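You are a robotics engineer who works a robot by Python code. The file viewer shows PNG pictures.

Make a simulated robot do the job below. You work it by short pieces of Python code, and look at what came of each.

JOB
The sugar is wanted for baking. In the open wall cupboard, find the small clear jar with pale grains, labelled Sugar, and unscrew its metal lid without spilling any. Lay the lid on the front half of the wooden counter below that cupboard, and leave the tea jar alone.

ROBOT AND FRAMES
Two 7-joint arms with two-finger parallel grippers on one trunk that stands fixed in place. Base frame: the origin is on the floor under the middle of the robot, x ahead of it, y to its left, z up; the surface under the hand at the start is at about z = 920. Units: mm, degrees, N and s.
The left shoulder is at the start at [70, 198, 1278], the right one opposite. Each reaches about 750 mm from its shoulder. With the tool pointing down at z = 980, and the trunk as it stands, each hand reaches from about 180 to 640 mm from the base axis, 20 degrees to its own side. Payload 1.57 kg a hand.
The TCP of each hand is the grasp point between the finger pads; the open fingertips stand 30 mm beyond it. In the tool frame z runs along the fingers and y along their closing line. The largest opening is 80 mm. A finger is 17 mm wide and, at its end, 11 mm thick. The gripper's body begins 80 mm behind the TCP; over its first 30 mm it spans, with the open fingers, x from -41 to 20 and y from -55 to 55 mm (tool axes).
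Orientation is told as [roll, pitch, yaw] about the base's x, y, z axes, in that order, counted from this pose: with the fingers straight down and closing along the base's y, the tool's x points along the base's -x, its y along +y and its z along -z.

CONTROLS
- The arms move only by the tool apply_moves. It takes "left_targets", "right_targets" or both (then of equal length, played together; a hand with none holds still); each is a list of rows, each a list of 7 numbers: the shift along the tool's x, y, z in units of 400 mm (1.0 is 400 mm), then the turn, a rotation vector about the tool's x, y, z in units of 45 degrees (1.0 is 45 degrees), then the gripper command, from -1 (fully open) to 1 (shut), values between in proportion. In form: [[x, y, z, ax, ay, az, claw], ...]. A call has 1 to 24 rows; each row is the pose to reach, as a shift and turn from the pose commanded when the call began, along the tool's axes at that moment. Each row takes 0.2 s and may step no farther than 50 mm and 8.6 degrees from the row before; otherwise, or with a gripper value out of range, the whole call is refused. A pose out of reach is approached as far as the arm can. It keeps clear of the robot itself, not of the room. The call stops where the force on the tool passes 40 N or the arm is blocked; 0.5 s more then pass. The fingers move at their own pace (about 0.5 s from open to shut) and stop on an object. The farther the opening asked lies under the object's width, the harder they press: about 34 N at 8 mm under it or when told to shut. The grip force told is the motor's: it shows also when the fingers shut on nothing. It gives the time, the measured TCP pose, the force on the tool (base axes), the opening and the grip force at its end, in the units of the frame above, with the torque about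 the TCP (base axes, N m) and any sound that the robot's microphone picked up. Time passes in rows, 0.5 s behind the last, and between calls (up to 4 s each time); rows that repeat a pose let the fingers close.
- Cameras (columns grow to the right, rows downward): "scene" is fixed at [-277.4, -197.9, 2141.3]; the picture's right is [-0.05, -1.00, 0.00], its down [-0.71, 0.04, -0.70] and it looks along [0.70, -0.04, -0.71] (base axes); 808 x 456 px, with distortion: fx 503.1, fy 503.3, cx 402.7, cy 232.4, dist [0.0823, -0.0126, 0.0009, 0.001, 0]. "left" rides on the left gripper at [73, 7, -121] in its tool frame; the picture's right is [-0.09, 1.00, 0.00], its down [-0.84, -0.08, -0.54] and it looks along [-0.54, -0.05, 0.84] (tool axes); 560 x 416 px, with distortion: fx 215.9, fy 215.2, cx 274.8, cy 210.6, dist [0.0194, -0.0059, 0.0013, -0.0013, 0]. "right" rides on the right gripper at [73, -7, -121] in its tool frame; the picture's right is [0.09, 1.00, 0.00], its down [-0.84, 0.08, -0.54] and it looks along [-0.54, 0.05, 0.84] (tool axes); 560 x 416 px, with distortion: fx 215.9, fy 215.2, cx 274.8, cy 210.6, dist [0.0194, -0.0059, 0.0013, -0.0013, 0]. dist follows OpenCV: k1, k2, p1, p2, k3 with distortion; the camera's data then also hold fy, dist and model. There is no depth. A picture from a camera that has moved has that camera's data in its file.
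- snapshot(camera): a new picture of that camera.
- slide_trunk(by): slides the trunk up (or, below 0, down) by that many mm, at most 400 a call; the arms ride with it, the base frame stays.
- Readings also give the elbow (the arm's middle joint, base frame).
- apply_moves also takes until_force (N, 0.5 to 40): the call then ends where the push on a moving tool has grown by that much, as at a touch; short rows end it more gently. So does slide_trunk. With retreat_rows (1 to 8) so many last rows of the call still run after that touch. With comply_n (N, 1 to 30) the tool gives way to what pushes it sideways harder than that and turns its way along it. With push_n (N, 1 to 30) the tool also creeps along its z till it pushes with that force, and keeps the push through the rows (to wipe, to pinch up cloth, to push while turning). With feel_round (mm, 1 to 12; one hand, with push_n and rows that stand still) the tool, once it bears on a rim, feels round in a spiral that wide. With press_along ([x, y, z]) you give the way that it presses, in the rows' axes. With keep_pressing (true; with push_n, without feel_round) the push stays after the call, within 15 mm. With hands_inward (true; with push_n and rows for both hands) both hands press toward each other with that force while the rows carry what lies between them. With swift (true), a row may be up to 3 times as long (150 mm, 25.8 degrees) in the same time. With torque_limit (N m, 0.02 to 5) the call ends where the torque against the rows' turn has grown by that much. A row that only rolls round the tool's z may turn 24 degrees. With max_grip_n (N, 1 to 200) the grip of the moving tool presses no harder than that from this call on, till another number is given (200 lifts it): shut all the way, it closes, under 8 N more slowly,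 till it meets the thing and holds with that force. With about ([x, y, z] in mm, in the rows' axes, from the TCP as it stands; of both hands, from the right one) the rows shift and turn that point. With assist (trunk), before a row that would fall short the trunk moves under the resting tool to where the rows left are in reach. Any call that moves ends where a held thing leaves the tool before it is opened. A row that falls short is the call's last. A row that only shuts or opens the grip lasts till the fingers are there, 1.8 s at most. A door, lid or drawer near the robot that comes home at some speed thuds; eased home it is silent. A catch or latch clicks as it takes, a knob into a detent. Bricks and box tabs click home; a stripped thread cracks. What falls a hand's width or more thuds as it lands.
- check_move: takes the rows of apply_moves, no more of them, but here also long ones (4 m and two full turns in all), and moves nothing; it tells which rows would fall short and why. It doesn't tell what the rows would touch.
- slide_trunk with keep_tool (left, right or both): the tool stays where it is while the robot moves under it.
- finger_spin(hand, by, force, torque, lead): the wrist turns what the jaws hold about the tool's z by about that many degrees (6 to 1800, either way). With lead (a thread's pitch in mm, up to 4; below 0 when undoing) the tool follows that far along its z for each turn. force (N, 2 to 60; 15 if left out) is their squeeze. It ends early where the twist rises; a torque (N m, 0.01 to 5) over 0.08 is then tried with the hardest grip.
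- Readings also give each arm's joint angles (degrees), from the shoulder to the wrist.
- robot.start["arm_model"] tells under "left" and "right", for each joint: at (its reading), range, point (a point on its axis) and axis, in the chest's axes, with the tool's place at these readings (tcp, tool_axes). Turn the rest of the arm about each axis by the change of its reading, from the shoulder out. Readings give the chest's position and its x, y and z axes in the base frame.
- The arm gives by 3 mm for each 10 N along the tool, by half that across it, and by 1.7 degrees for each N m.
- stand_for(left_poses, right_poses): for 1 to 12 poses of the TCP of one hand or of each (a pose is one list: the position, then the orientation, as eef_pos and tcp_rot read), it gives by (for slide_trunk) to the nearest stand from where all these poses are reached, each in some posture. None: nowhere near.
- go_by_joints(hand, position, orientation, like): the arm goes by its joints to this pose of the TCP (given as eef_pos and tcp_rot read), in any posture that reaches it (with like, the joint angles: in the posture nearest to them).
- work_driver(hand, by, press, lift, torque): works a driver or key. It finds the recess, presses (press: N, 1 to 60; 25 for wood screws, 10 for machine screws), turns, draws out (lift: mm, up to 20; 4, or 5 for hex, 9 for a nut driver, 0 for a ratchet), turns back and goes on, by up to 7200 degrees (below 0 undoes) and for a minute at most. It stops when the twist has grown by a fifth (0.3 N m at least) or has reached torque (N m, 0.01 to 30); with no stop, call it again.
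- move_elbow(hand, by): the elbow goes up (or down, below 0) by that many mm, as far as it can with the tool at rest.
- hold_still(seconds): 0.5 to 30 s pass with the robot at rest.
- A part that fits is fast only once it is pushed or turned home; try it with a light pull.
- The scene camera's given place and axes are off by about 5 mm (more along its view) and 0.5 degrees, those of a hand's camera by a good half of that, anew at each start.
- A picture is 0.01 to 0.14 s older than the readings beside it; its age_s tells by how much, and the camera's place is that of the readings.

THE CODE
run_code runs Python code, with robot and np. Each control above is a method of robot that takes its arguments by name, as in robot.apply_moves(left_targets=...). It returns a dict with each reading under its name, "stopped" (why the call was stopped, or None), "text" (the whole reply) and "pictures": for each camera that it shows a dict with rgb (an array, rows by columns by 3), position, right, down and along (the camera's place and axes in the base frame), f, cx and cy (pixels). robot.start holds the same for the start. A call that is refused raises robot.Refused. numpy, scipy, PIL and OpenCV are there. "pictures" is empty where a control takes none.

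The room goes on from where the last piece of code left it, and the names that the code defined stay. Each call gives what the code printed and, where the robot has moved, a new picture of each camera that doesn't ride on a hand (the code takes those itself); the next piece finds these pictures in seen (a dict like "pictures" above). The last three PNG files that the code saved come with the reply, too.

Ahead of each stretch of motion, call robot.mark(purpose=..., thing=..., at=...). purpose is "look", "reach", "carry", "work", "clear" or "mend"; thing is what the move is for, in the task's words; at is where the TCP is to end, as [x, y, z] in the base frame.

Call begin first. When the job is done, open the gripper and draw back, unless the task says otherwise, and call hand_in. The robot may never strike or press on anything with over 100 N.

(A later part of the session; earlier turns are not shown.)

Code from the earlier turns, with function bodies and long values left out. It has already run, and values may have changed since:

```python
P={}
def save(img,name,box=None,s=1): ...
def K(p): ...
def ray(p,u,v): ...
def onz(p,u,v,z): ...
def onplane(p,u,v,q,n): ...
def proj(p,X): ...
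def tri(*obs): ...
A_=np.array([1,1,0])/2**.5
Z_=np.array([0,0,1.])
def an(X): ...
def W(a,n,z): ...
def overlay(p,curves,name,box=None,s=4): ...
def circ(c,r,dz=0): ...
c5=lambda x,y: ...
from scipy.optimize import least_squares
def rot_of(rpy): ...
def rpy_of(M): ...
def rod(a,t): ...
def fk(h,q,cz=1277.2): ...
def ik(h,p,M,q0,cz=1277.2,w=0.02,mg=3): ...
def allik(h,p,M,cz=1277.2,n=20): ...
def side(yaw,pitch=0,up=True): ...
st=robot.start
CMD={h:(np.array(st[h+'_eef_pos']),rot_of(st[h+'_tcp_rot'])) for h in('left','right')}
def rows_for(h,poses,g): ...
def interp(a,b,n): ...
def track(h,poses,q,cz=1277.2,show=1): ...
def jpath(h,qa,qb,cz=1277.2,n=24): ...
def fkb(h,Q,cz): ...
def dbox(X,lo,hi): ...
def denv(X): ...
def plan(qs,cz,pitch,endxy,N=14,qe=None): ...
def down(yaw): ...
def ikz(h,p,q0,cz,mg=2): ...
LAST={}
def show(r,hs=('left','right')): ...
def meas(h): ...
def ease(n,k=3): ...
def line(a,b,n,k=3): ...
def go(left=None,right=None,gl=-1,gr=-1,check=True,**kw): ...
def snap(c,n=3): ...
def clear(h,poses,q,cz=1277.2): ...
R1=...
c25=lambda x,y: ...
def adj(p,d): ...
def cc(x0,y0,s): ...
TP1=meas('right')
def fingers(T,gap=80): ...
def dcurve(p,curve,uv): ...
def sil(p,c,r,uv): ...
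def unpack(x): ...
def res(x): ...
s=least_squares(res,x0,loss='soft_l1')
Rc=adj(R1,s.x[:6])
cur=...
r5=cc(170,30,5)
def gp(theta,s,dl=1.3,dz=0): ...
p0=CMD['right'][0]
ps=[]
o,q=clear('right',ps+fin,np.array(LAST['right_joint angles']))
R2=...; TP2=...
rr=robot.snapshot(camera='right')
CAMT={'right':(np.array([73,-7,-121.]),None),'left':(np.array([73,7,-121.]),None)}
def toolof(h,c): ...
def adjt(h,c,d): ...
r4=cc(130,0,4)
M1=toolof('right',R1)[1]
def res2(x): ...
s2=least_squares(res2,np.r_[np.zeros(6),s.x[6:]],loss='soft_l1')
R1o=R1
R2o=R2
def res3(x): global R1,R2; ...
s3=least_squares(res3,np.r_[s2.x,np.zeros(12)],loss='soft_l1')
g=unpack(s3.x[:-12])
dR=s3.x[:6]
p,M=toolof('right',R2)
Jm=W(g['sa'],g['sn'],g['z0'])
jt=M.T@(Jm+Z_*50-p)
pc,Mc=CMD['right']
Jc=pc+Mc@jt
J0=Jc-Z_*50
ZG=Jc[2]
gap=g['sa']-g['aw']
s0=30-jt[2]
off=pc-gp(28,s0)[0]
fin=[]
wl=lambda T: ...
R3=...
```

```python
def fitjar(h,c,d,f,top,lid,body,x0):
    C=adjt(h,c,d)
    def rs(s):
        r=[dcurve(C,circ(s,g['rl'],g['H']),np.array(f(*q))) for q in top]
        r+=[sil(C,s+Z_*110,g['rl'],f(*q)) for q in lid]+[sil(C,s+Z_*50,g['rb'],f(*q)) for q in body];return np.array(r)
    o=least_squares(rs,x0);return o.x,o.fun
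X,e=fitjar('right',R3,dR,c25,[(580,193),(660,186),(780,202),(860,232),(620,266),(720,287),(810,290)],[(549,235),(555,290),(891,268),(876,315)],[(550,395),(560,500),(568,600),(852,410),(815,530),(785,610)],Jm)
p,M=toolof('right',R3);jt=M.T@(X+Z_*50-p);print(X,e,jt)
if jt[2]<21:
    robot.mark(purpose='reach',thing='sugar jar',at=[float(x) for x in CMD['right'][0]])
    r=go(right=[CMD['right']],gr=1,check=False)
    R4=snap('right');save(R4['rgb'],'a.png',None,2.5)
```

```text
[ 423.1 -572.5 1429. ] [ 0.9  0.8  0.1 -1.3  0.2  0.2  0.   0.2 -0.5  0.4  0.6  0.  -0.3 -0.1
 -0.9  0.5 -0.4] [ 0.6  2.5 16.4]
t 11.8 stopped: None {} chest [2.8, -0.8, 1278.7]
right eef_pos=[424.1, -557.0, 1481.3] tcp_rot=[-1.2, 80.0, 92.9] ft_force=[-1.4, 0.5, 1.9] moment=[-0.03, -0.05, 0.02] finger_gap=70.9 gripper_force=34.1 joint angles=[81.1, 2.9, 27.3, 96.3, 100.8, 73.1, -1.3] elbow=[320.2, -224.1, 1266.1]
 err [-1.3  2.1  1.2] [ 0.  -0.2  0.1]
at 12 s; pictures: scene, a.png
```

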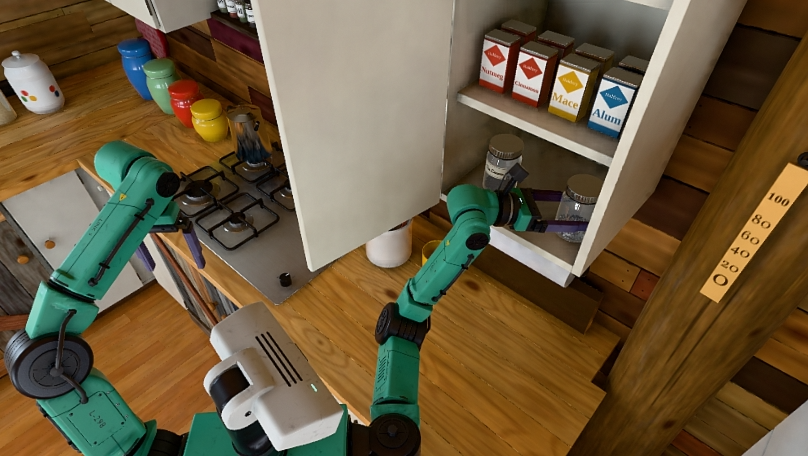

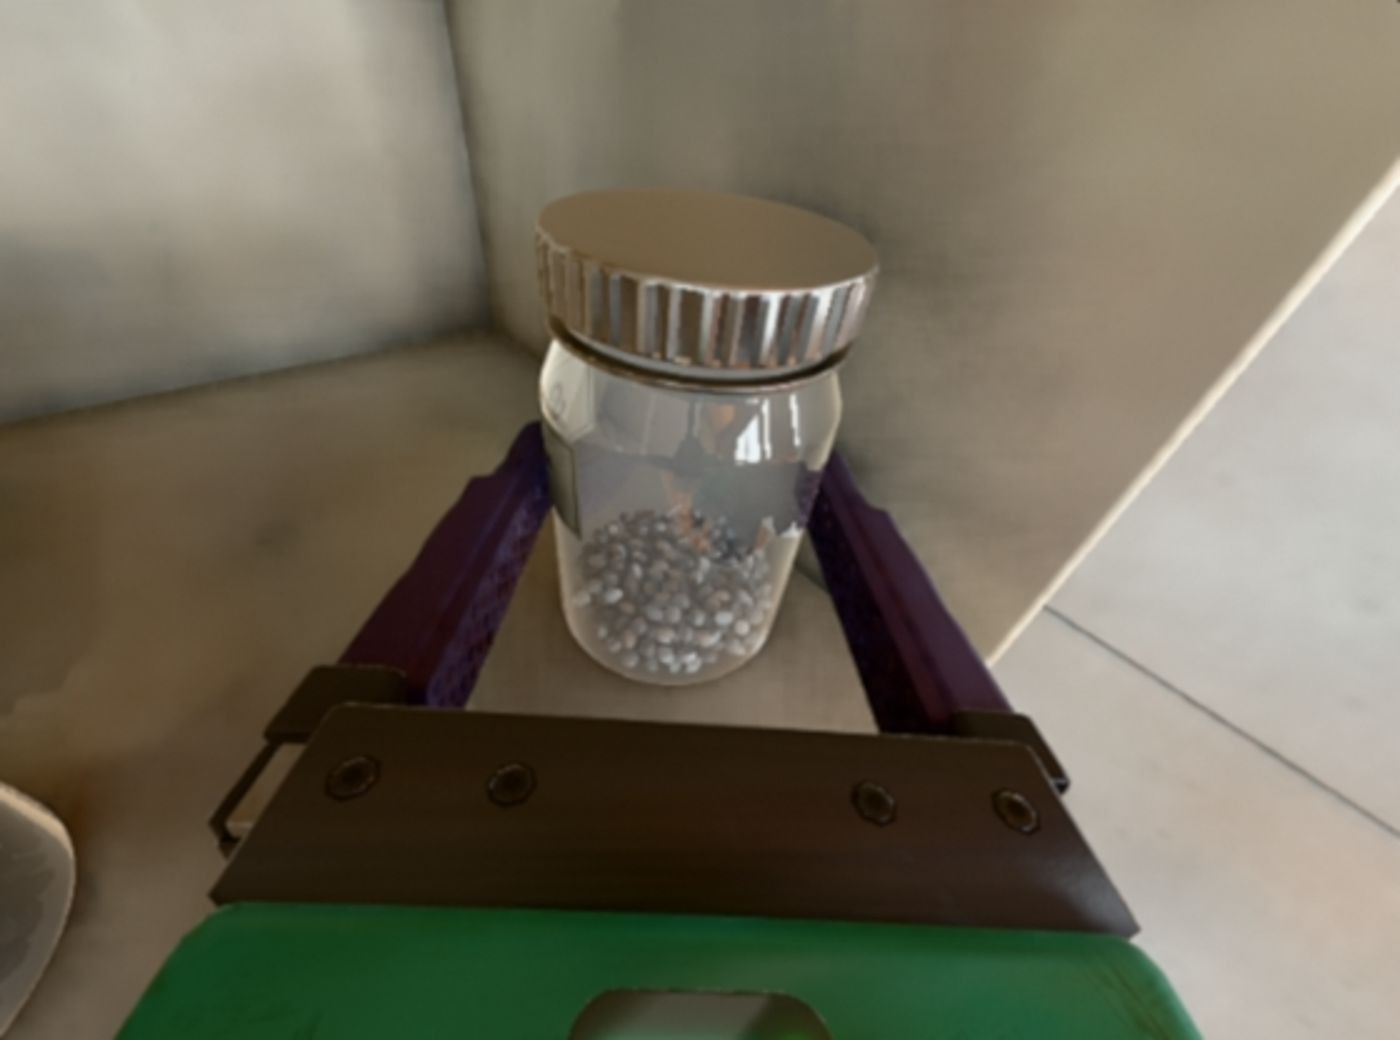

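```python
from scipy.interpolate import PchipInterpolator as PC, CubicSpline
JZ=16.2
def jp(a,n,zb,yaw):
    M=side(yaw,10);return (W(a,n,zb+50)-M[:,2]*JZ,M)
def lp(x,y,z,yaw): return (np.array([x,y,z],float),down(yaw))
def spl(wps,n,k=3,wr=4):
    w=np.array(wps,float);d=np.diff(w,axis=0)*[1,1,1,wr];u=np.r_[0,np.cumsum(np.linalg.norm(d,axis=1))]
    return PC(u/u[-1],w)(ease(n,k))
def spheres(h,q,cz=1277.2):
    p,M,pts,ax=fkb(h,np.array(q)[None],cz);p=p[0];M=M[0];pts=pts[:,0];ax=ax[:,0];f=pts[4]+ax[4]*np.dot(pts[5]-pts[4],ax[4]);o=[]
    def seg(a,b,r,n=7): o.extend(np.r_[a+(b-a)*t,r] for t in np.linspace(0,1,n))
    T=lambda *v:p+M@np.array(v,float)
    seg(pts[1],pts[3],52);seg(pts[3],pts[4],48,3);seg(pts[4],f,38);seg(f,pts[5],46,3);seg(pts[5],T(0,0,-125),40,4)
    seg(T(-10,-40,-95),T(-10,40,-95),30,3);seg(T(76,0,-130),T(40,0,-140),22,2)
    for sg in(1,-1):seg(T(0,45*sg,22),T(0,50*sg,-70),9)
    return np.array(o)
def armgap(ql,qr,cz=1277.2):
    a=spheres('left',ql,cz);b=spheres('right',qr,cz);return (np.linalg.norm(a[:,None,:3]-b[None,:,:3],axis=2)-a[:,None,3]-b[None,:,3]).min()
def envgap(h,q,cz=1277.2):
    a=spheres(h,q,cz);return (denv(a[:,:3])-a[:,3:]).min(0)
def sim(Ls,Rs,ql,qr,step=2,cz=1277.2):
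    for i,(l,r_) in enumerate(zip(Ls,Rs)):
        ql,el=ik('left',*l,ql,cz,w=.05,mg=1);qr,er=ik('right',*r_,qr,cz,w=.05,mg=1)
        if i%step==0 or i==len(Ls)-1 or max(el,er)>1: print(i,'L',ql.round().astype(int),round(el,1),'R',qr.round().astype(int),round(er,1),'arms',int(armgap(ql,qr,cz)),'door',int(envgap('left',ql,cz)[1]),int(envgap('right',qr,cz)[1]),'ctr',int(envgap('right',qr,cz)[2]))
    return ql,qr
pc,Mc=CMD['right'];j0=an(pc+Mc[:,2]*JZ-Z_*50);HOME=np.r_[j0,-86];print(HOME)
qL=np.array(LAST['left_joint angles']);qRn=np.array(LAST['right_joint angles'])
JA,JN,JY=245,400,-40
w1=[HOME,HOME+[5,-5,12,1],(-78,610,1444,-72),(-50,560,1425,-69),(-15,556,1330,-73),(25,540,1230,-73)]
w2=[(120,475,1080,-62),(220,415,975,-44),(JA,JN,932,JY)]
Rs=[jp(*w) for w in spl(w1+w2,24)]
Jxy=W(JA,JN,0);print(Jxy)
Ls=[lp(*w) for w in spl([(*CMD['left'][0],0.1),(420,195,1270,-10),(450,150,1150,-30)],24)]
ql,qr=sim(Ls,Rs,qL,qRn)
L2=[lp(*w) for w in spl([(450,150,1150,-30),(465,20,1115,-45),(Jxy[0],Jxy[1],1100,-60)],8)]
L3=[lp(*w) for w in spl([(Jxy[0],Jxy[1],1085,-60),(*W(115,385,1070),-45),(*W(110,385,950),-45)],8)]
ql2,_=sim(L2+L3,[Rs[-1]]*16,ql,qr)
idx=[2,5,8,11,14,17,20,23]
print(robot.check_move(left_targets=rows_for('left',[Ls[i] for i in idx]+L2+L3,-1),right_targets=rows_for('right',[Rs[i] for i in idx]+[Rs[-1]]*16,1))['text'])
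```

```text
[-105.   708.2 1427.3  -86. ]
[ 456.1 -109.6    0. ]
0 L [ 168   22 -135   71  154 -114   33] 0.0 R [ 83   3  27  95 100  74  -2] 0.0 arms 292 door 138 63 ctr 299
2 L [ 169   25 -136   78  153 -109   33] 0.0 R [ 80  -3  25 110 106  78 -16] 0.0 arms 292 door 139 69 ctr 287
4 L [ 169   28 -137   86  151 -104   34] 0.0 R [ 77 -11  19 127 106  86 -28] 0.0 arms 278 door 139 67 ctr 275
6 L [ 168   30 -139   92  150  -98   33] 0.0 R [ 65 -16  11 136 101  88 -23] 0.0 arms 269 door 140 80 ctr 226
8 L [ 167   31 -140   97  148  -94   32] 0.0 R [ 44 -17   5 142  99  86  -9] 0.0 arms 272 door 140 46 ctr 155
9 L [ 167   32 -140   99  147  -91   31] 0.0 R [ 37   6  -3 143 109 106   2] 1.3 arms 267 door 140 33 ctr 123
10 L [ 166   32 -141  101  146  -89   31] 0.0 R [ 32  15  -8 143 112 114  12] 3.5 arms 253 door 140 33 ctr 113
11 L [ 165   33 -141  102  145  -87   30] 0.0 R [ 26  14 -12 143 109 114  18] 2.6 arms 241 door 140 49 ctr 97
12 L [ 164   33 -142  104  144  -85   29] 0.0 R [ 20  14 -16 143 108 114  25] 0.8 arms 230 door 140 63 ctr 85
14 L [ 161   33 -142  106  142  -81   28] 0.0 R [ 12  14 -26 141 106 113  37] 0.0 arms 197 door 138 97 ctr 72
16 L [ 158   33 -142  108  140  -77   26] 0.0 R [  7  13 -35 136 105 111  48] 0.0 arms 166 door 133 142 ctr 70
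18 L [ 155   32 -142  109  138  -73   24] 0.0 R [  5  12 -42 129 106 107  57] 0.0 arms 143 door 125 181 ctr 72
20 L [ 151   30 -141  110  136  -70   21] 0.0 R [  5  10 -47 120 107 102  66] 0.0 arms 133 door 116 223 ctr 75
22 L [ 147   29 -140  109  135  -67   19] 0.0 R [  5   8 -51 110 108  97  74] 0.0 arms 126 door 111 269 ctr 52
23 L [ 147   28 -140  109  134  -67   19] 0.0 R [  5   7 -51 107 108  96  76] 0.0 arms 124 door 110 272 ctr 42
0 L [ 145   26 -139  108  134  -66   19] 0.0 R [  5   7 -51 107 108  96  76] 0.0 arms 118 door 99 272 ctr 42
2 L [ 136   16 -132  101  134  -64   18] 0.0 R [  5   7 -51 107 108  96  76] 0.0 arms 67 door 56 272 ctr 42
4 L [ 128    2 -125   89  133  -66   15] 0.0 R [  5   7 -51 107 108  96  76] 0.0 arms 47 door 27 272 ctr 42
6 L [ 122  -10 -120   75  132  -70   10] 0.0 R [  5   7 -51 107 108  96  76] 0.0 arms 75 door 8 272 ctr 42
8 L [ 120  -15 -119   74  132  -68   14] 0.0 R [  5   7 -51 107 108  96  76] 0.0 arms 60 door 11 272 ctr 42
10 L [ 124  -22 -115   78  133  -66   35] 0.0 R [  5   7 -51 107 108  96  76] 0.0 arms 54 door 16 272 ctr 42
12 L [ 113  -22 -109   79  119  -69   47] 0.0 R [  5   7 -51 107 108  96  76] 0.0 arms 42 door 30 272 ctr 42
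14 L [  93  -22 -111   76   99  -69   51] 0.1 R [  5   7 -51 107 108  96  76] 0.0 arms 21 door 100 272 ctr 42
15 L [  88  -22 -112   74   94  -69   51] 0.0 R [  5   7 -51 107 108  96  76] 0.0 arms 20 door 121 272 ctr 42
every row is in reach
at 12 s; pictures: scene
```

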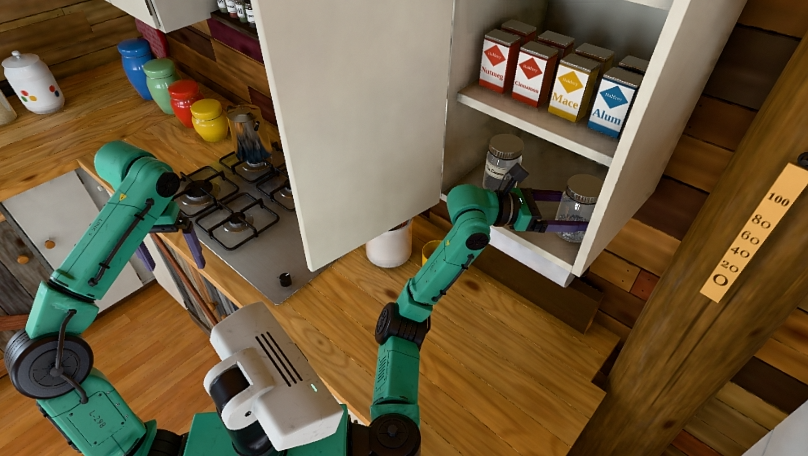

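```python
w1=[HOME,HOME+[5,-5,12,1],(-78,610,1444,-72),(-50,562,1425,-69),(-20,562,1330,-72),(22,558,1230,-72)]
w2=[(112,498,1090,-63),(222,416,975,-44),(JA,JN,929,JY)]
Rs=[jp(*w) for w in spl(w1+w2,24,4)]
Ls=[lp(*w) for w in spl([(*CMD['left'][0],0.1),(425,195,1270,-12),(465,140,1120,-35)],24,4)]
robot.mark(purpose='carry',thing='sugar jar',at=[float(x) for x in jp(JA,JN,920,JY)[0]])
r=go(left=Ls,right=Rs,gl=-1,gr=1)
if r and not r['stopped'] and np.linalg.norm(meas('right')[0]-Rs[-1][0])<6:
    r=go(right=[jp(JA,JN,z,JY) for z in np.arange(926,913,-1.5)],gr=1,until_force=4)
R5=snap('right');L1=snap('left');save(R5['rgb'],'a.png',None,2.5);save(L1['rgb'],'b.png',None,2.5)
```

```text
t 17.8 stopped: None {} chest [3.8, 1.3, 1277.4]
left eef_pos=[465.2, 140.3, 1121.7] tcp_rot=[0.1, 0.0, -35.2] ft_force=[-0.1, -0.2, -0.1] moment=[0.02, 0.02, -0.01] finger_gap=79.7 gripper_force=0.1 joint angles=[126.9, 38.5, -121.9, 108.7, 115.0, -75.6, 23.9] elbow=[247.7, 335.3, 1390.8]
right eef_pos=[442.6, -100.0, 984.4] tcp_rot=[0.4, 79.8, 140.6] ft_force=[0.3, 0.4, -2.0] moment=[0.03, 0.03, 0.0] finger_gap=70.9 gripper_force=34.1 joint angles=[-3.2, 0.9, -44.4, 108.5, 99.8, 86.8, 73.6] elbow=[74.2, -184.7, 1026.3]
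 err [0.2 0.3 1.7] [ 0.1 -0.1 -0.2]
 err [-1.3 -0.7  2.6] [0.1 0.2 0.2]
t 20.1 stopped: stopped in row 9 (right hand): the force on the tool changed by as much as was asked; the commanded pose now lies on the row's line, as far along as the tool got {} chest [3.4, 1.2, 1277.4]
right eef_pos=[442.3, -98.4, 973.2] tcp_rot=[-1.1, 80.3, 139.1] ft_force=[1.3, -0.8, -0.9] moment=[0.03, 0.01, -0.05] finger_gap=70.9 gripper_force=33.8 joint angles=[-3.2, 0.6, -44.6, 105.9, 99.1, 86.3, 76.2] elbow=[77.2, -178.7, 1028.7]
 err [-1.6  0.9  6.4] [-0.1 -0.4  0.2]
at 20 s; pictures: scene, a.png, b.png
```

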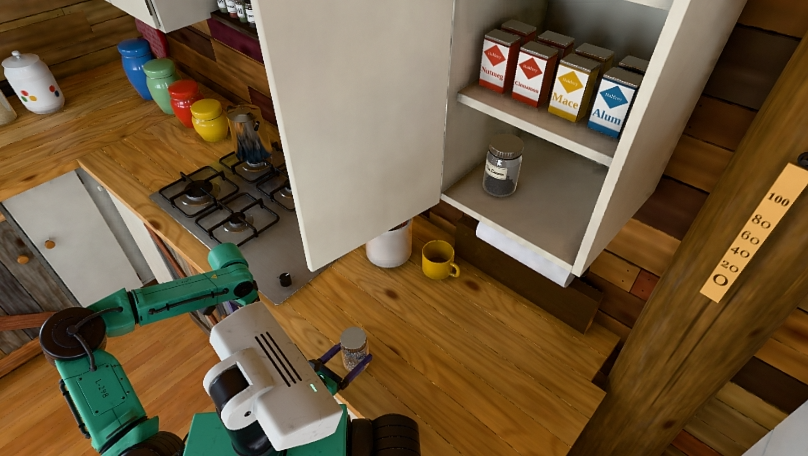

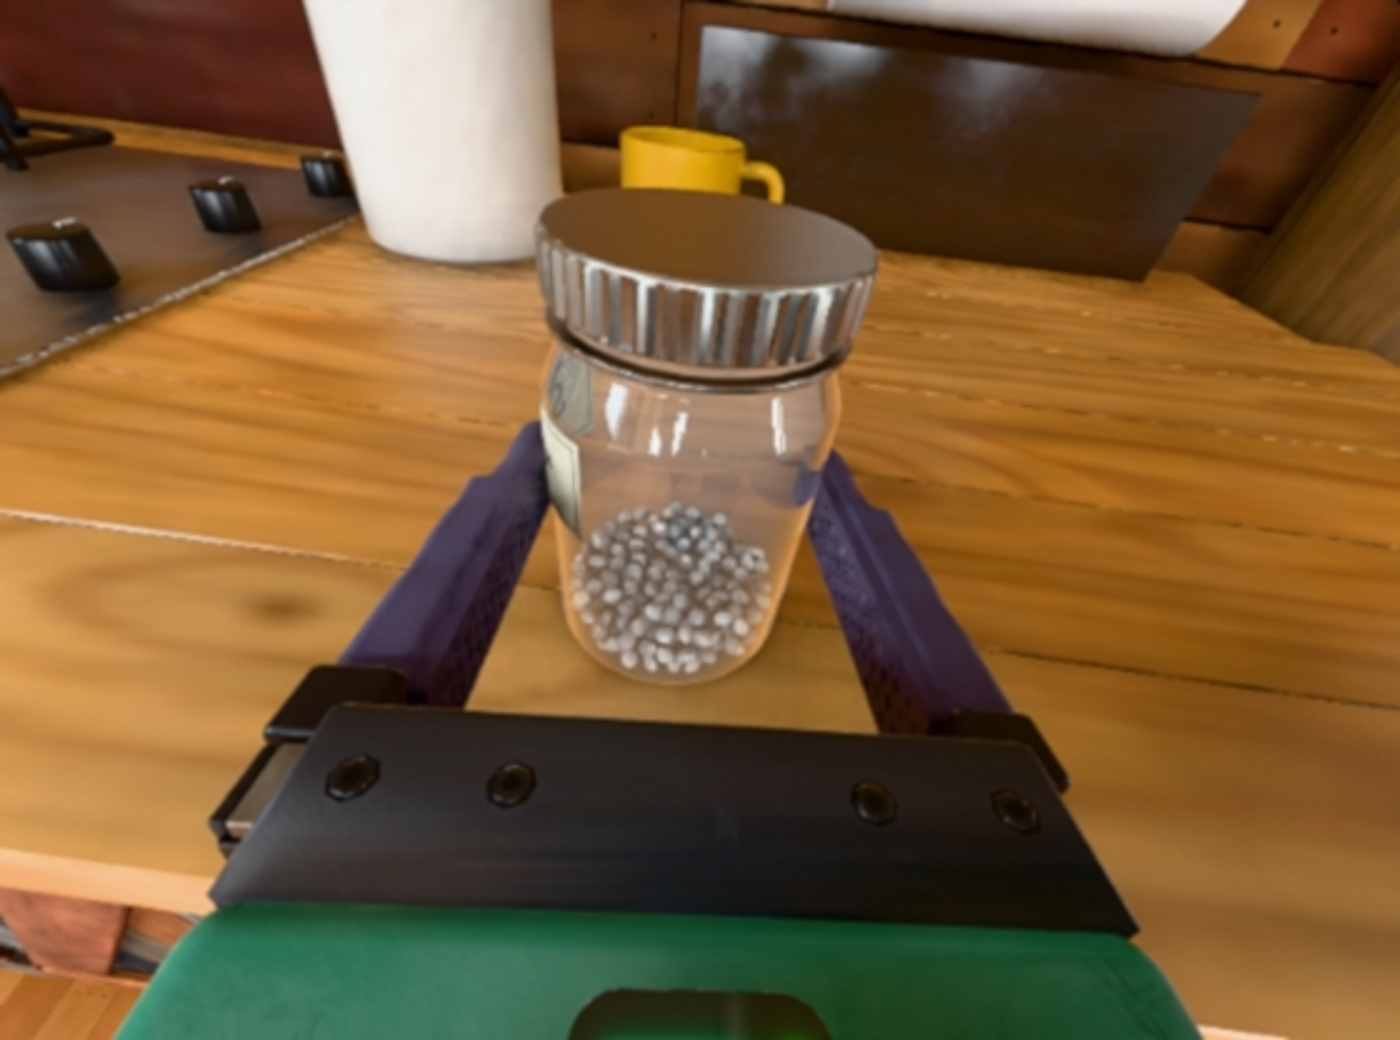

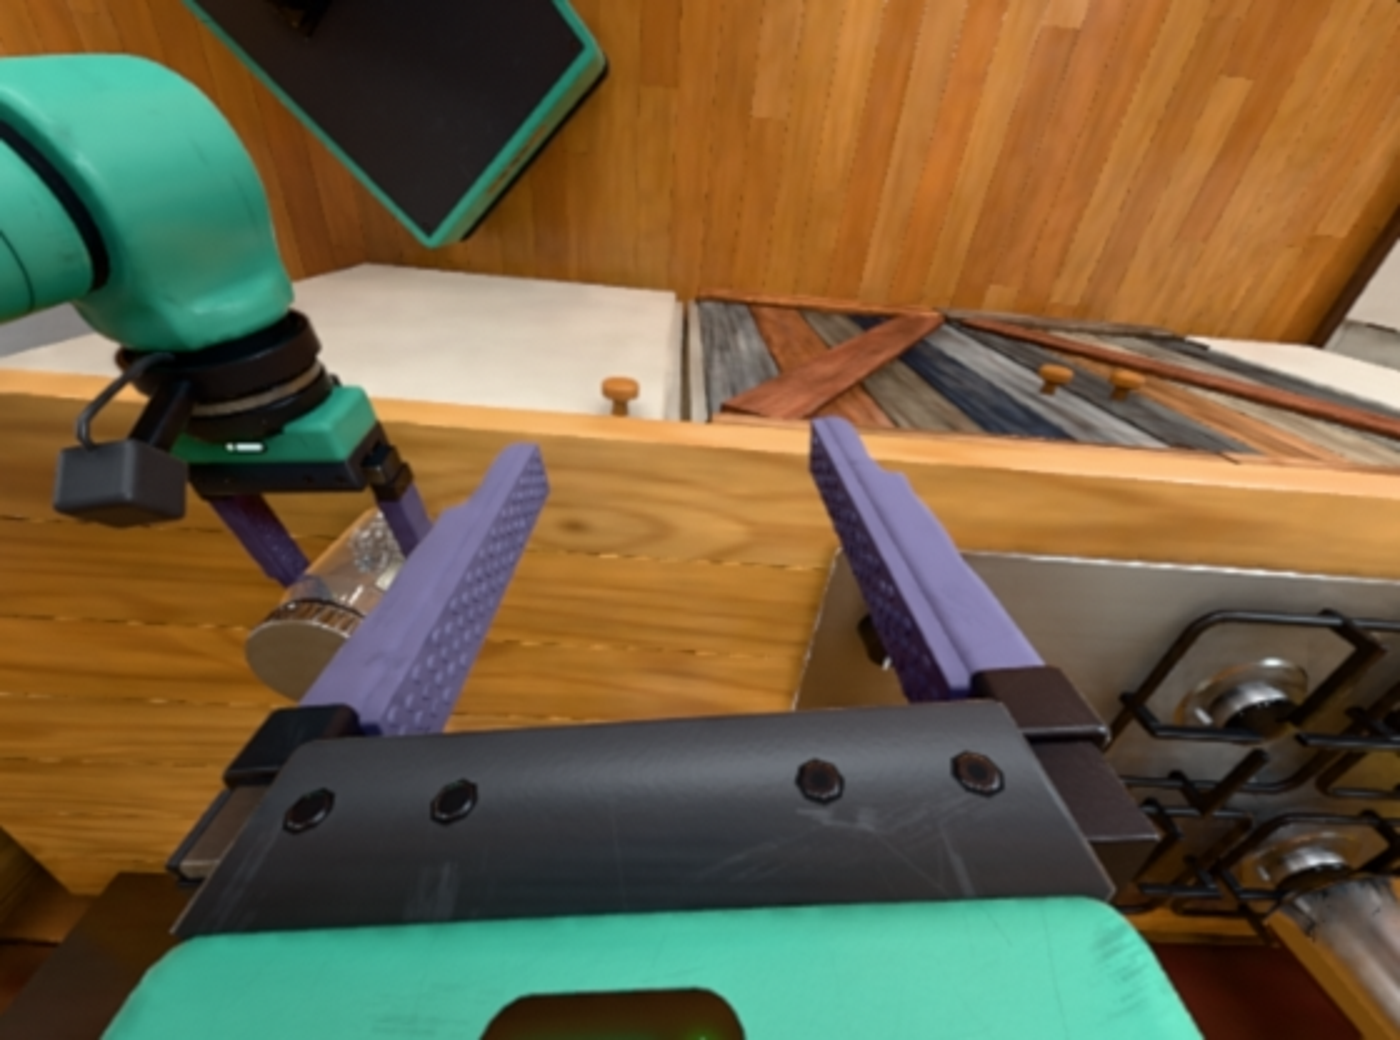

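```python
qL=np.array(LAST['left_joint angles']);qRn=np.array(LAST['right_joint angles'])
X,e=fitjar('right',R5,dR,c25,[(570,194),(650,187),(770,203),(850,234),(610,266),(710,287),(800,289)],[(534,240),(541,295),(879,268),(866,315)],[(538,400),(550,500),(561,600),(843,410),(808,530),(780,610)],W(JA,JN,920))
print(X,e)
Jx,Jy=X[:2]
L2=[lp(*w) for w in spl([(*CMD['left'][0],-35),(470,10,1095,-45),(Jx,Jy,1083,-55)],11)]
ql,_=sim(L2,[CMD['right']]*11,qL,qRn,2)
if envgap('left',ql)[1]>15:
    robot.mark(purpose='reach',thing='metal lid of the sugar jar',at=[float(Jx),float(Jy),1055.])
    r=go(left=L2)
    L3p=snap('left');R6=snap('right');save(L3p['rgb'],'a.png',(160,130,400,330),5);save(R6['rgb'],'b.png',None,2.5)
```

```text
[ 452.1 -108.7  920.4] [ 0.3  0.3 -0.6 -2.2 -1.  -0.3 -0.4  0.5 -0.1  0.4  1.   0.3 -0.  -0.2
 -0.7  0.7  0.1]
0 L [ 126   37 -121  108  115  -75   24] 0.0 R [ -3   0 -45 106  99  86  76] 0.0 arms 118 door 113 272 ctr 30
2 L [ 122   29 -119  104  116  -73   25] 0.0 R [ -3   0 -45 106  99  86  76] 0.0 arms 84 door 84 272 ctr 30
4 L [ 118   19 -116   98  116  -72   25] 0.0 R [ -3   0 -45 106  99  86  76] 0.0 arms 57 door 61 272 ctr 30
6 L [ 115    9 -113   90  116  -73   24] 0.0 R [ -3   0 -45 106  99  86  76] 0.0 arms 55 door 50 272 ctr 30
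8 L [ 112   -2 -110   81  116  -74   22] 0.0 R [ -3   0 -45 106  99  86  76] 0.0 arms 73 door 38 272 ctr 30
10 L [ 110   -7 -109   76  116  -75   21] 0.0 R [ -3   0 -45 106  99  86  76] 0.0 arms 69 door 34 272 ctr 30
t 23.4 stopped: None {} chest [2.9, -0.5, 1277.2]
left eef_pos=[451.5, -109.5, 1083.3] tcp_rot=[0.1, 0.1, -55.1] ft_force=[0.6, 0.0, 0.0] moment=[0.01, 0.0, -0.01] finger_gap=79.7 gripper_force=0.1 joint angles=[109.7, -6.4, -108.2, 76.6, 114.3, -76.0, 21.6] elbow=[299.8, 143.6, 1349.4]
 err [-0.6 -0.8  0.3] [ 0.1 -0.  -0.1]
at 23 s; pictures: scene, a.png, b.png
```

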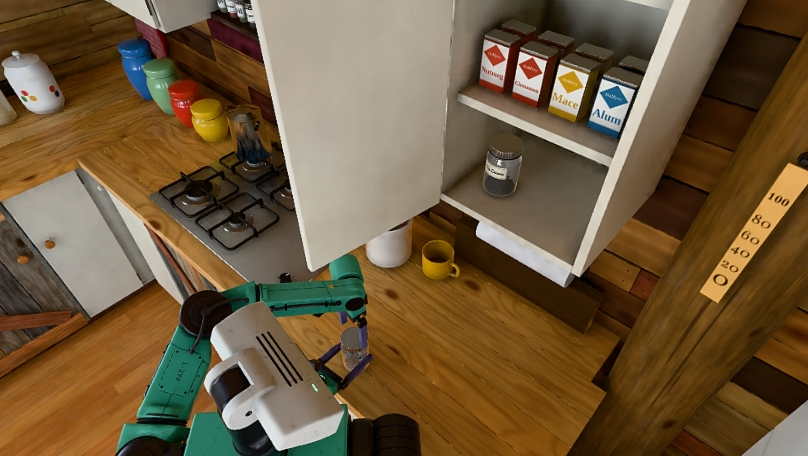

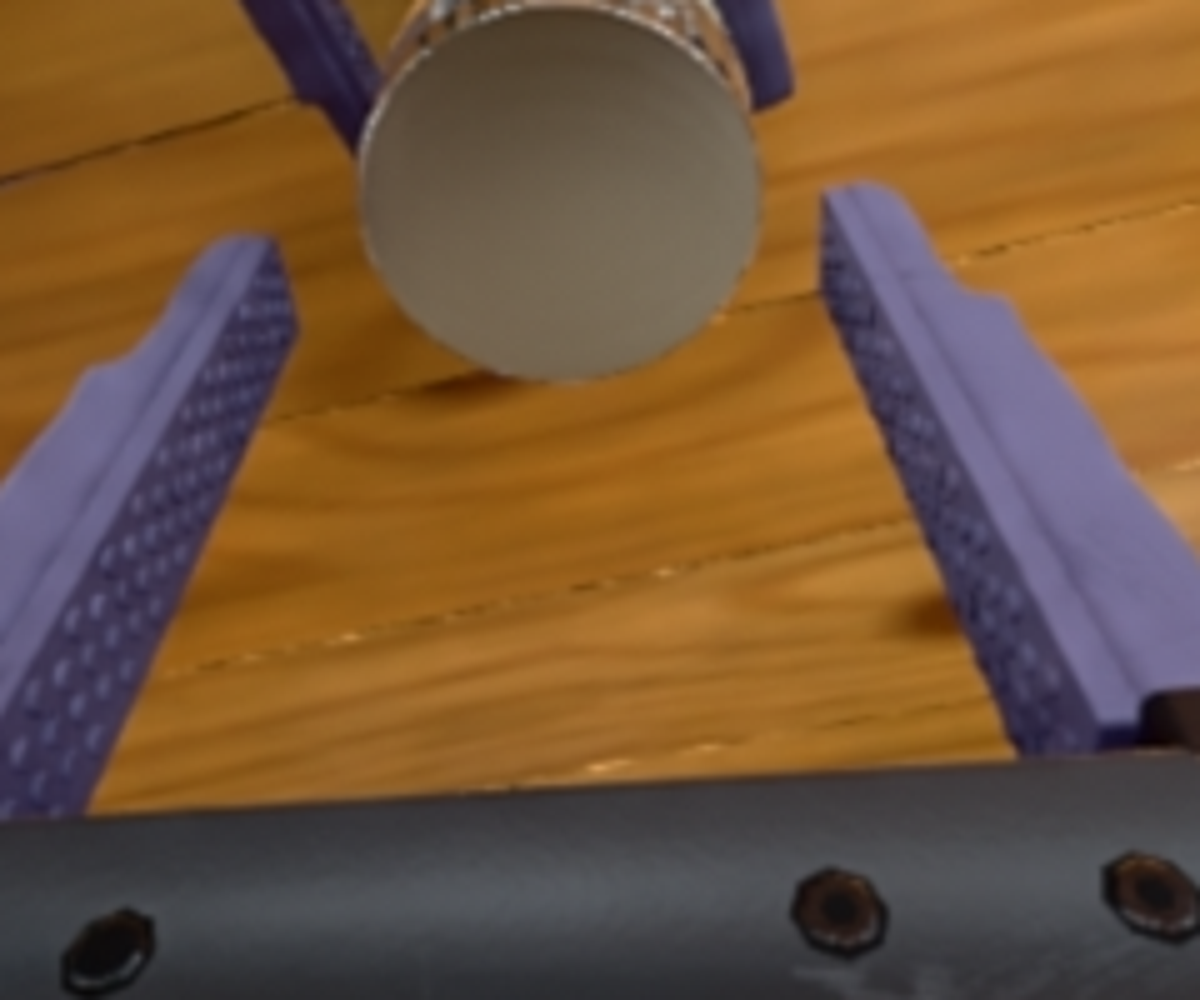

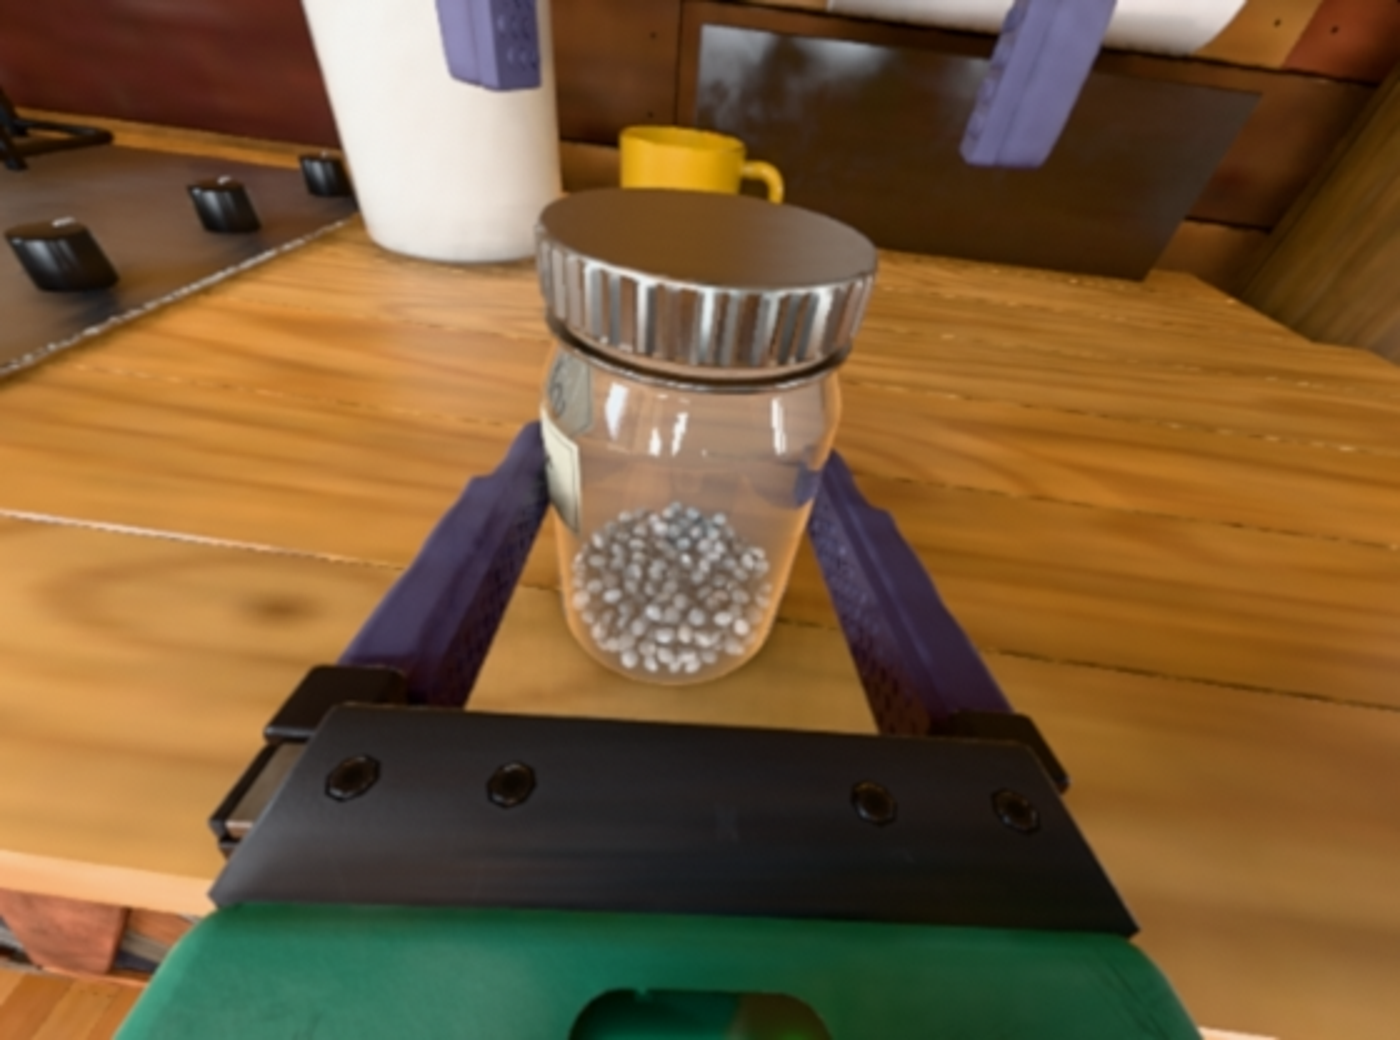

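```python
l5=cc(160,130,5);p,M=toolof('left',L3p)
tips=np.array([M.T@(onplane(L3p,*l5(*q),p+M[:,2]*30,M[:,2])-p) for q in[(272,238),(298,325),(822,195),(822,285)]]);print(tips,tips.mean(0))
pts=[(360,180),(400,75),(470,25),(555,6),(660,35),(735,110),(763,200),(735,300),(660,360),(565,381),(470,358),(390,285)]
o=least_squares(lambda c:[dcurve(L3p,circ(c,g['rl']),np.array(l5(*q))) for q in pts],[Jx,Jy,1036.]);print('lid by left cam',o.x,o.fun,'in tool',M.T@(o.x-p),'tool',p)
C=adjt('right',R6,dR)
def rs(t):
    X=[t+M@np.array(v) for v in([7.5,41,30],[-7.5,41,30],[7.5,-41,30],[-7.5,-41,30])]
    return (proj(C,X)-np.array([c25(*q) for q in[(500,90),(540,87),(968,163),(961,148)]])).ravel()
o2=least_squares(rs,p);X6,e=fitjar('right',R6,dR,c25,[(570,194),(650,187),(770,203),(850,234),(610,266),(710,287),(800,289)],[(534,240),(541,295),(879,268),(866,315)],[],W(JA,JN,920))
print('left tcp by right cam',o2.x,o2.fun,'lid top',X6+Z_*g['H'],'diff',X6+Z_*g['H']-o2.x,'| left cam diff',o.x-p-M@(tips.mean(0)*[1,1,0]))
save(R6['rgb'],'a.png',(200,60,370,190),7)
```

```text
[[ 10.5 -44.9  30. ]
 [ -4.5 -44.4  30. ]
 [ 10.   37.6  30. ]
 [ -4.9  38.   30. ]] [ 2.8 -3.4 30. ]
lid by left cam [ 449.3 -108.9 1031.1] [ 0.3  0.8  0.2  0.  -0.7 -0.8  0.3  1.2  0.2 -0.3 -0.6 -0.6] in tool [ 1.3 -2.2 52.5] tool [ 451.8 -108.8 1083.6]
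left tcp by right cam [ 451.9 -109.6 1084. ] [ 0.1  0.1 -0.1 -0.1  0.2 -0.6 -0.1  0.6] lid top [ 452.7 -108.2 1036.4] diff [  0.8   1.4 -47.6] | left cam diff [  1.9  -0.5 -52.5]
at 23 s; pictures: a.png
```

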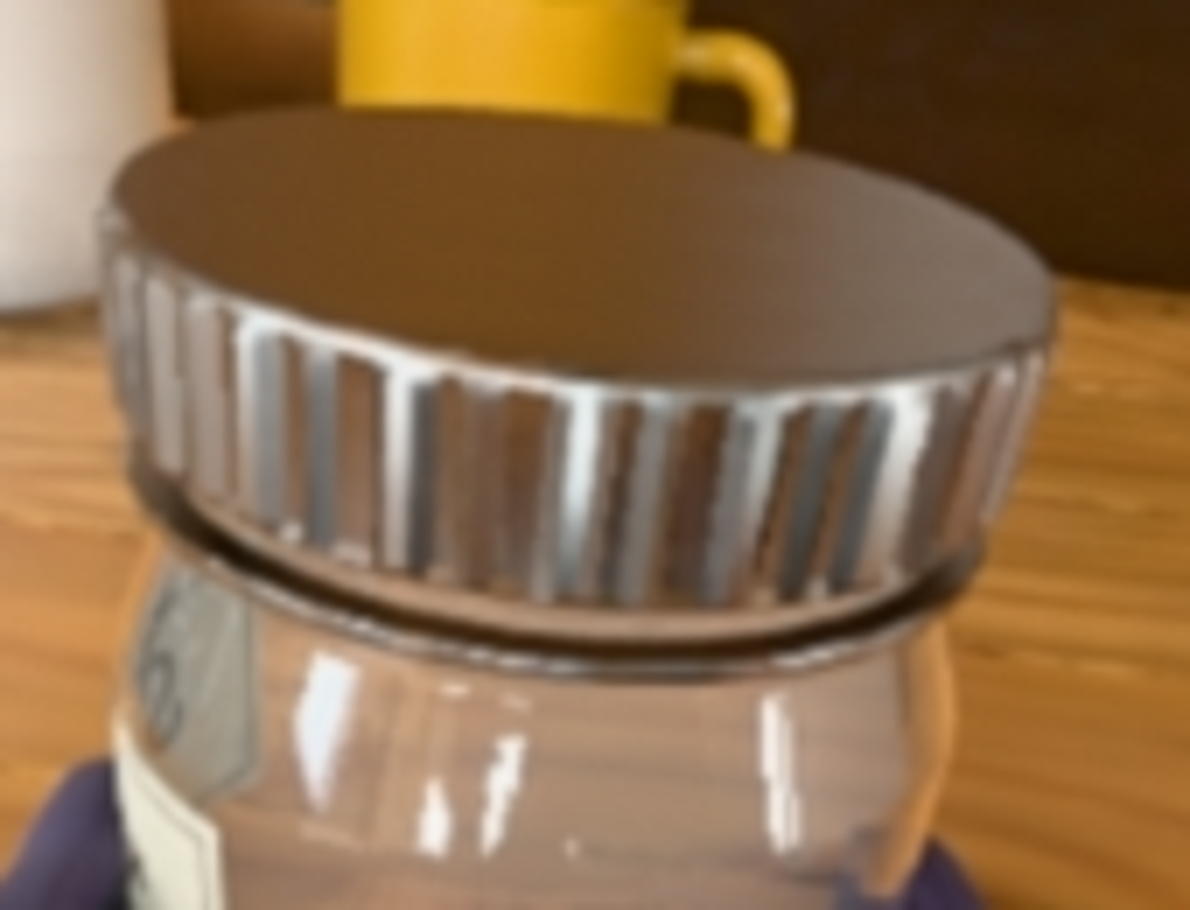

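```python
p0=CMD['left'][0];LG=p0+[1.2,0.8,-30.5]
robot.mark(purpose='reach',thing='metal lid of the sugar jar',at=[float(x) for x in LG])
ps=line(CMD['left'],lp(*LG,-95),6,2)
r=go(left=ps+[ps[-1]],gl=[-1]*6+[1]);show(r,['right'])
R7=snap('right');L4=snap('left');save(R7['rgb'],'a.png',(150,0,420,290),4);save(L4['rgb'],'b.png',(160,100,400,300),4)
```

```text
t 26.0 stopped: None {} chest [3.0, -0.5, 1277.3]
left eef_pos=[453.4, -108.2, 1051.5] tcp_rot=[-0.2, 0.3, -95.2] ft_force=[-0.2, -1.7, 0.4] moment=[-0.02, 0.0, 0.02] finger_gap=66.4 gripper_force=34.2 joint angles=[104.3, -6.2, -108.3, 76.5, 109.1, -75.0, -17.3] elbow=[309.2, 144.5, 1329.9]
 err [ 0.1 -0.3 -1. ] [ 0.3  0.2 -0.2]
t 26.0 stopped: None {} chest [3.0, -0.5, 1277.3]
right eef_pos=[442.3, -99.2, 973.6] tcp_rot=[-0.8, 80.0, 139.6] ft_force=[0.4, 0.5, -0.9] moment=[-0.02, 0.03, 0.03] finger_gap=70.9 gripper_force=33.6 joint angles=[-3.2, 0.5, -44.6, 105.9, 99.0, 86.4, 76.1] elbow=[77.2, -178.7, 1028.7]
at 26 s; pictures: scene, a.png, b.png
```

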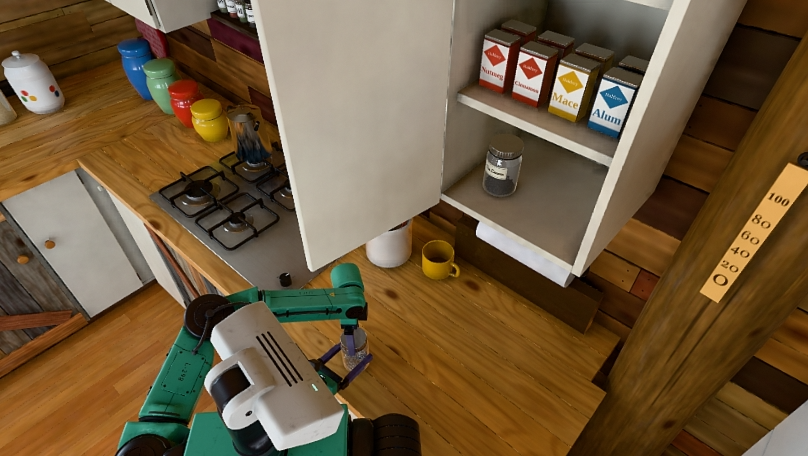

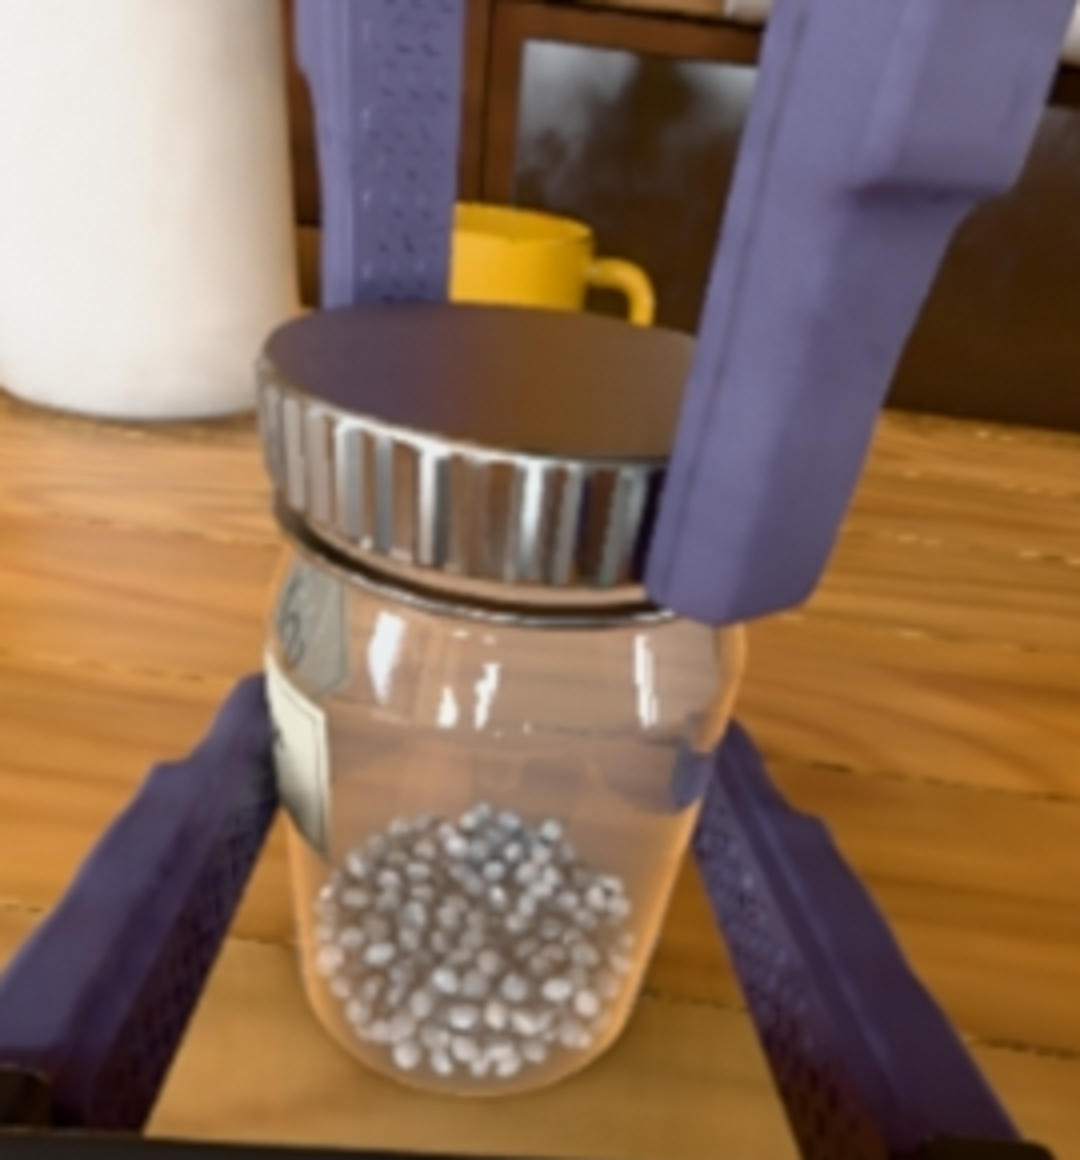

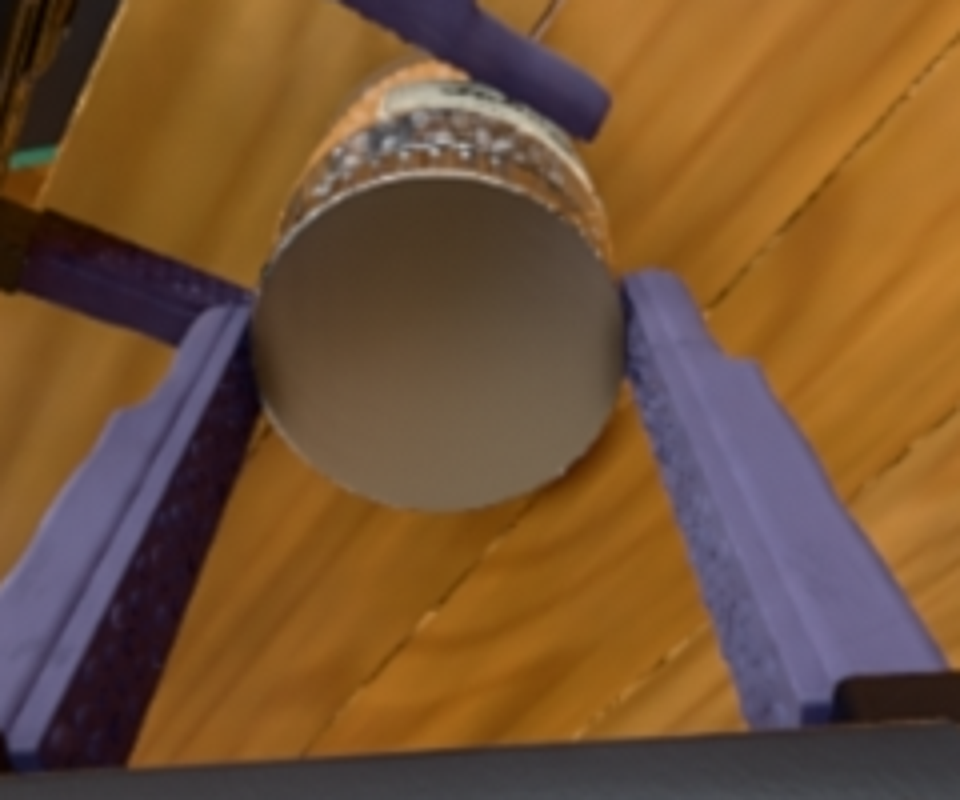

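```python
robot.mark(purpose='work',thing='metal lid of the sugar jar',at=[float(x) for x in LG+[0,0,4]])
tw=lambda d:lp(LG[0],LG[1],LG[2]+3.5*d/360,-95+d)
r=go(left=[tw(d) for d in(4,10,18,26,34,42)],gl=1,torque_limit=2.5);show(r,['right']);print(r['text'][-300:])
R8=snap('right');L5=snap('left');save(R8['rgb'],'a.png',(150,0,420,290),4);save(L5['rgb'],'b.png',(160,100,400,300),4)
```

```text
t 27.6 stopped: None {} chest [3.5, 0.2, 1276.5]
left eef_pos=[453.4, -108.2, 1051.9] tcp_rot=[0.1, 0.7, -53.1] ft_force=[-0.9, 1.0, 1.3] moment=[0.07, 0.03, -0.05] finger_gap=66.4 gripper_force=34.7 joint angles=[107.4, -7.8, -111.7, 75.6, 113.9, -72.8, 23.3] elbow=[307.7, 140.4, 1339.8]
 err [ 0.1 -0.3 -1. ] [ 0.6  0.3 -0.1]
t 27.6 stopped: None {} chest [3.5, 0.2, 1276.5]
right eef_pos=[442.3, -98.9, 973.7] tcp_rot=[-1.6, 80.1, 138.7] ft_force=[1.6, 0.1, -0.9] moment=[0.09, 0.02, 0.12] finger_gap=70.9 gripper_force=34.0 joint angles=[-3.3, 0.7, -44.6, 106.2, 99.2, 86.3, 76.0] elbow=[75.3, -181.1, 1026.4]
-3.3, 0.7, -44.6, 106.2, 99.2, 86.3, 76.0]
right_elbow: [75.3, -181.1, 1026.4]
left joints allow a turn about the tool's z of: [190.0, -160.0]
trunk travel left (down, up): [-851.0, 89.0]
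chest position: [3.5, 0.2, 1276.5]
chest axes: [[1.0, 0.0, -0.0023], [0.0, 1.0, 0.0003], [0.0023, -0.0003, 1.0]]
at 28 s; pictures: scene, a.png, b.png
```

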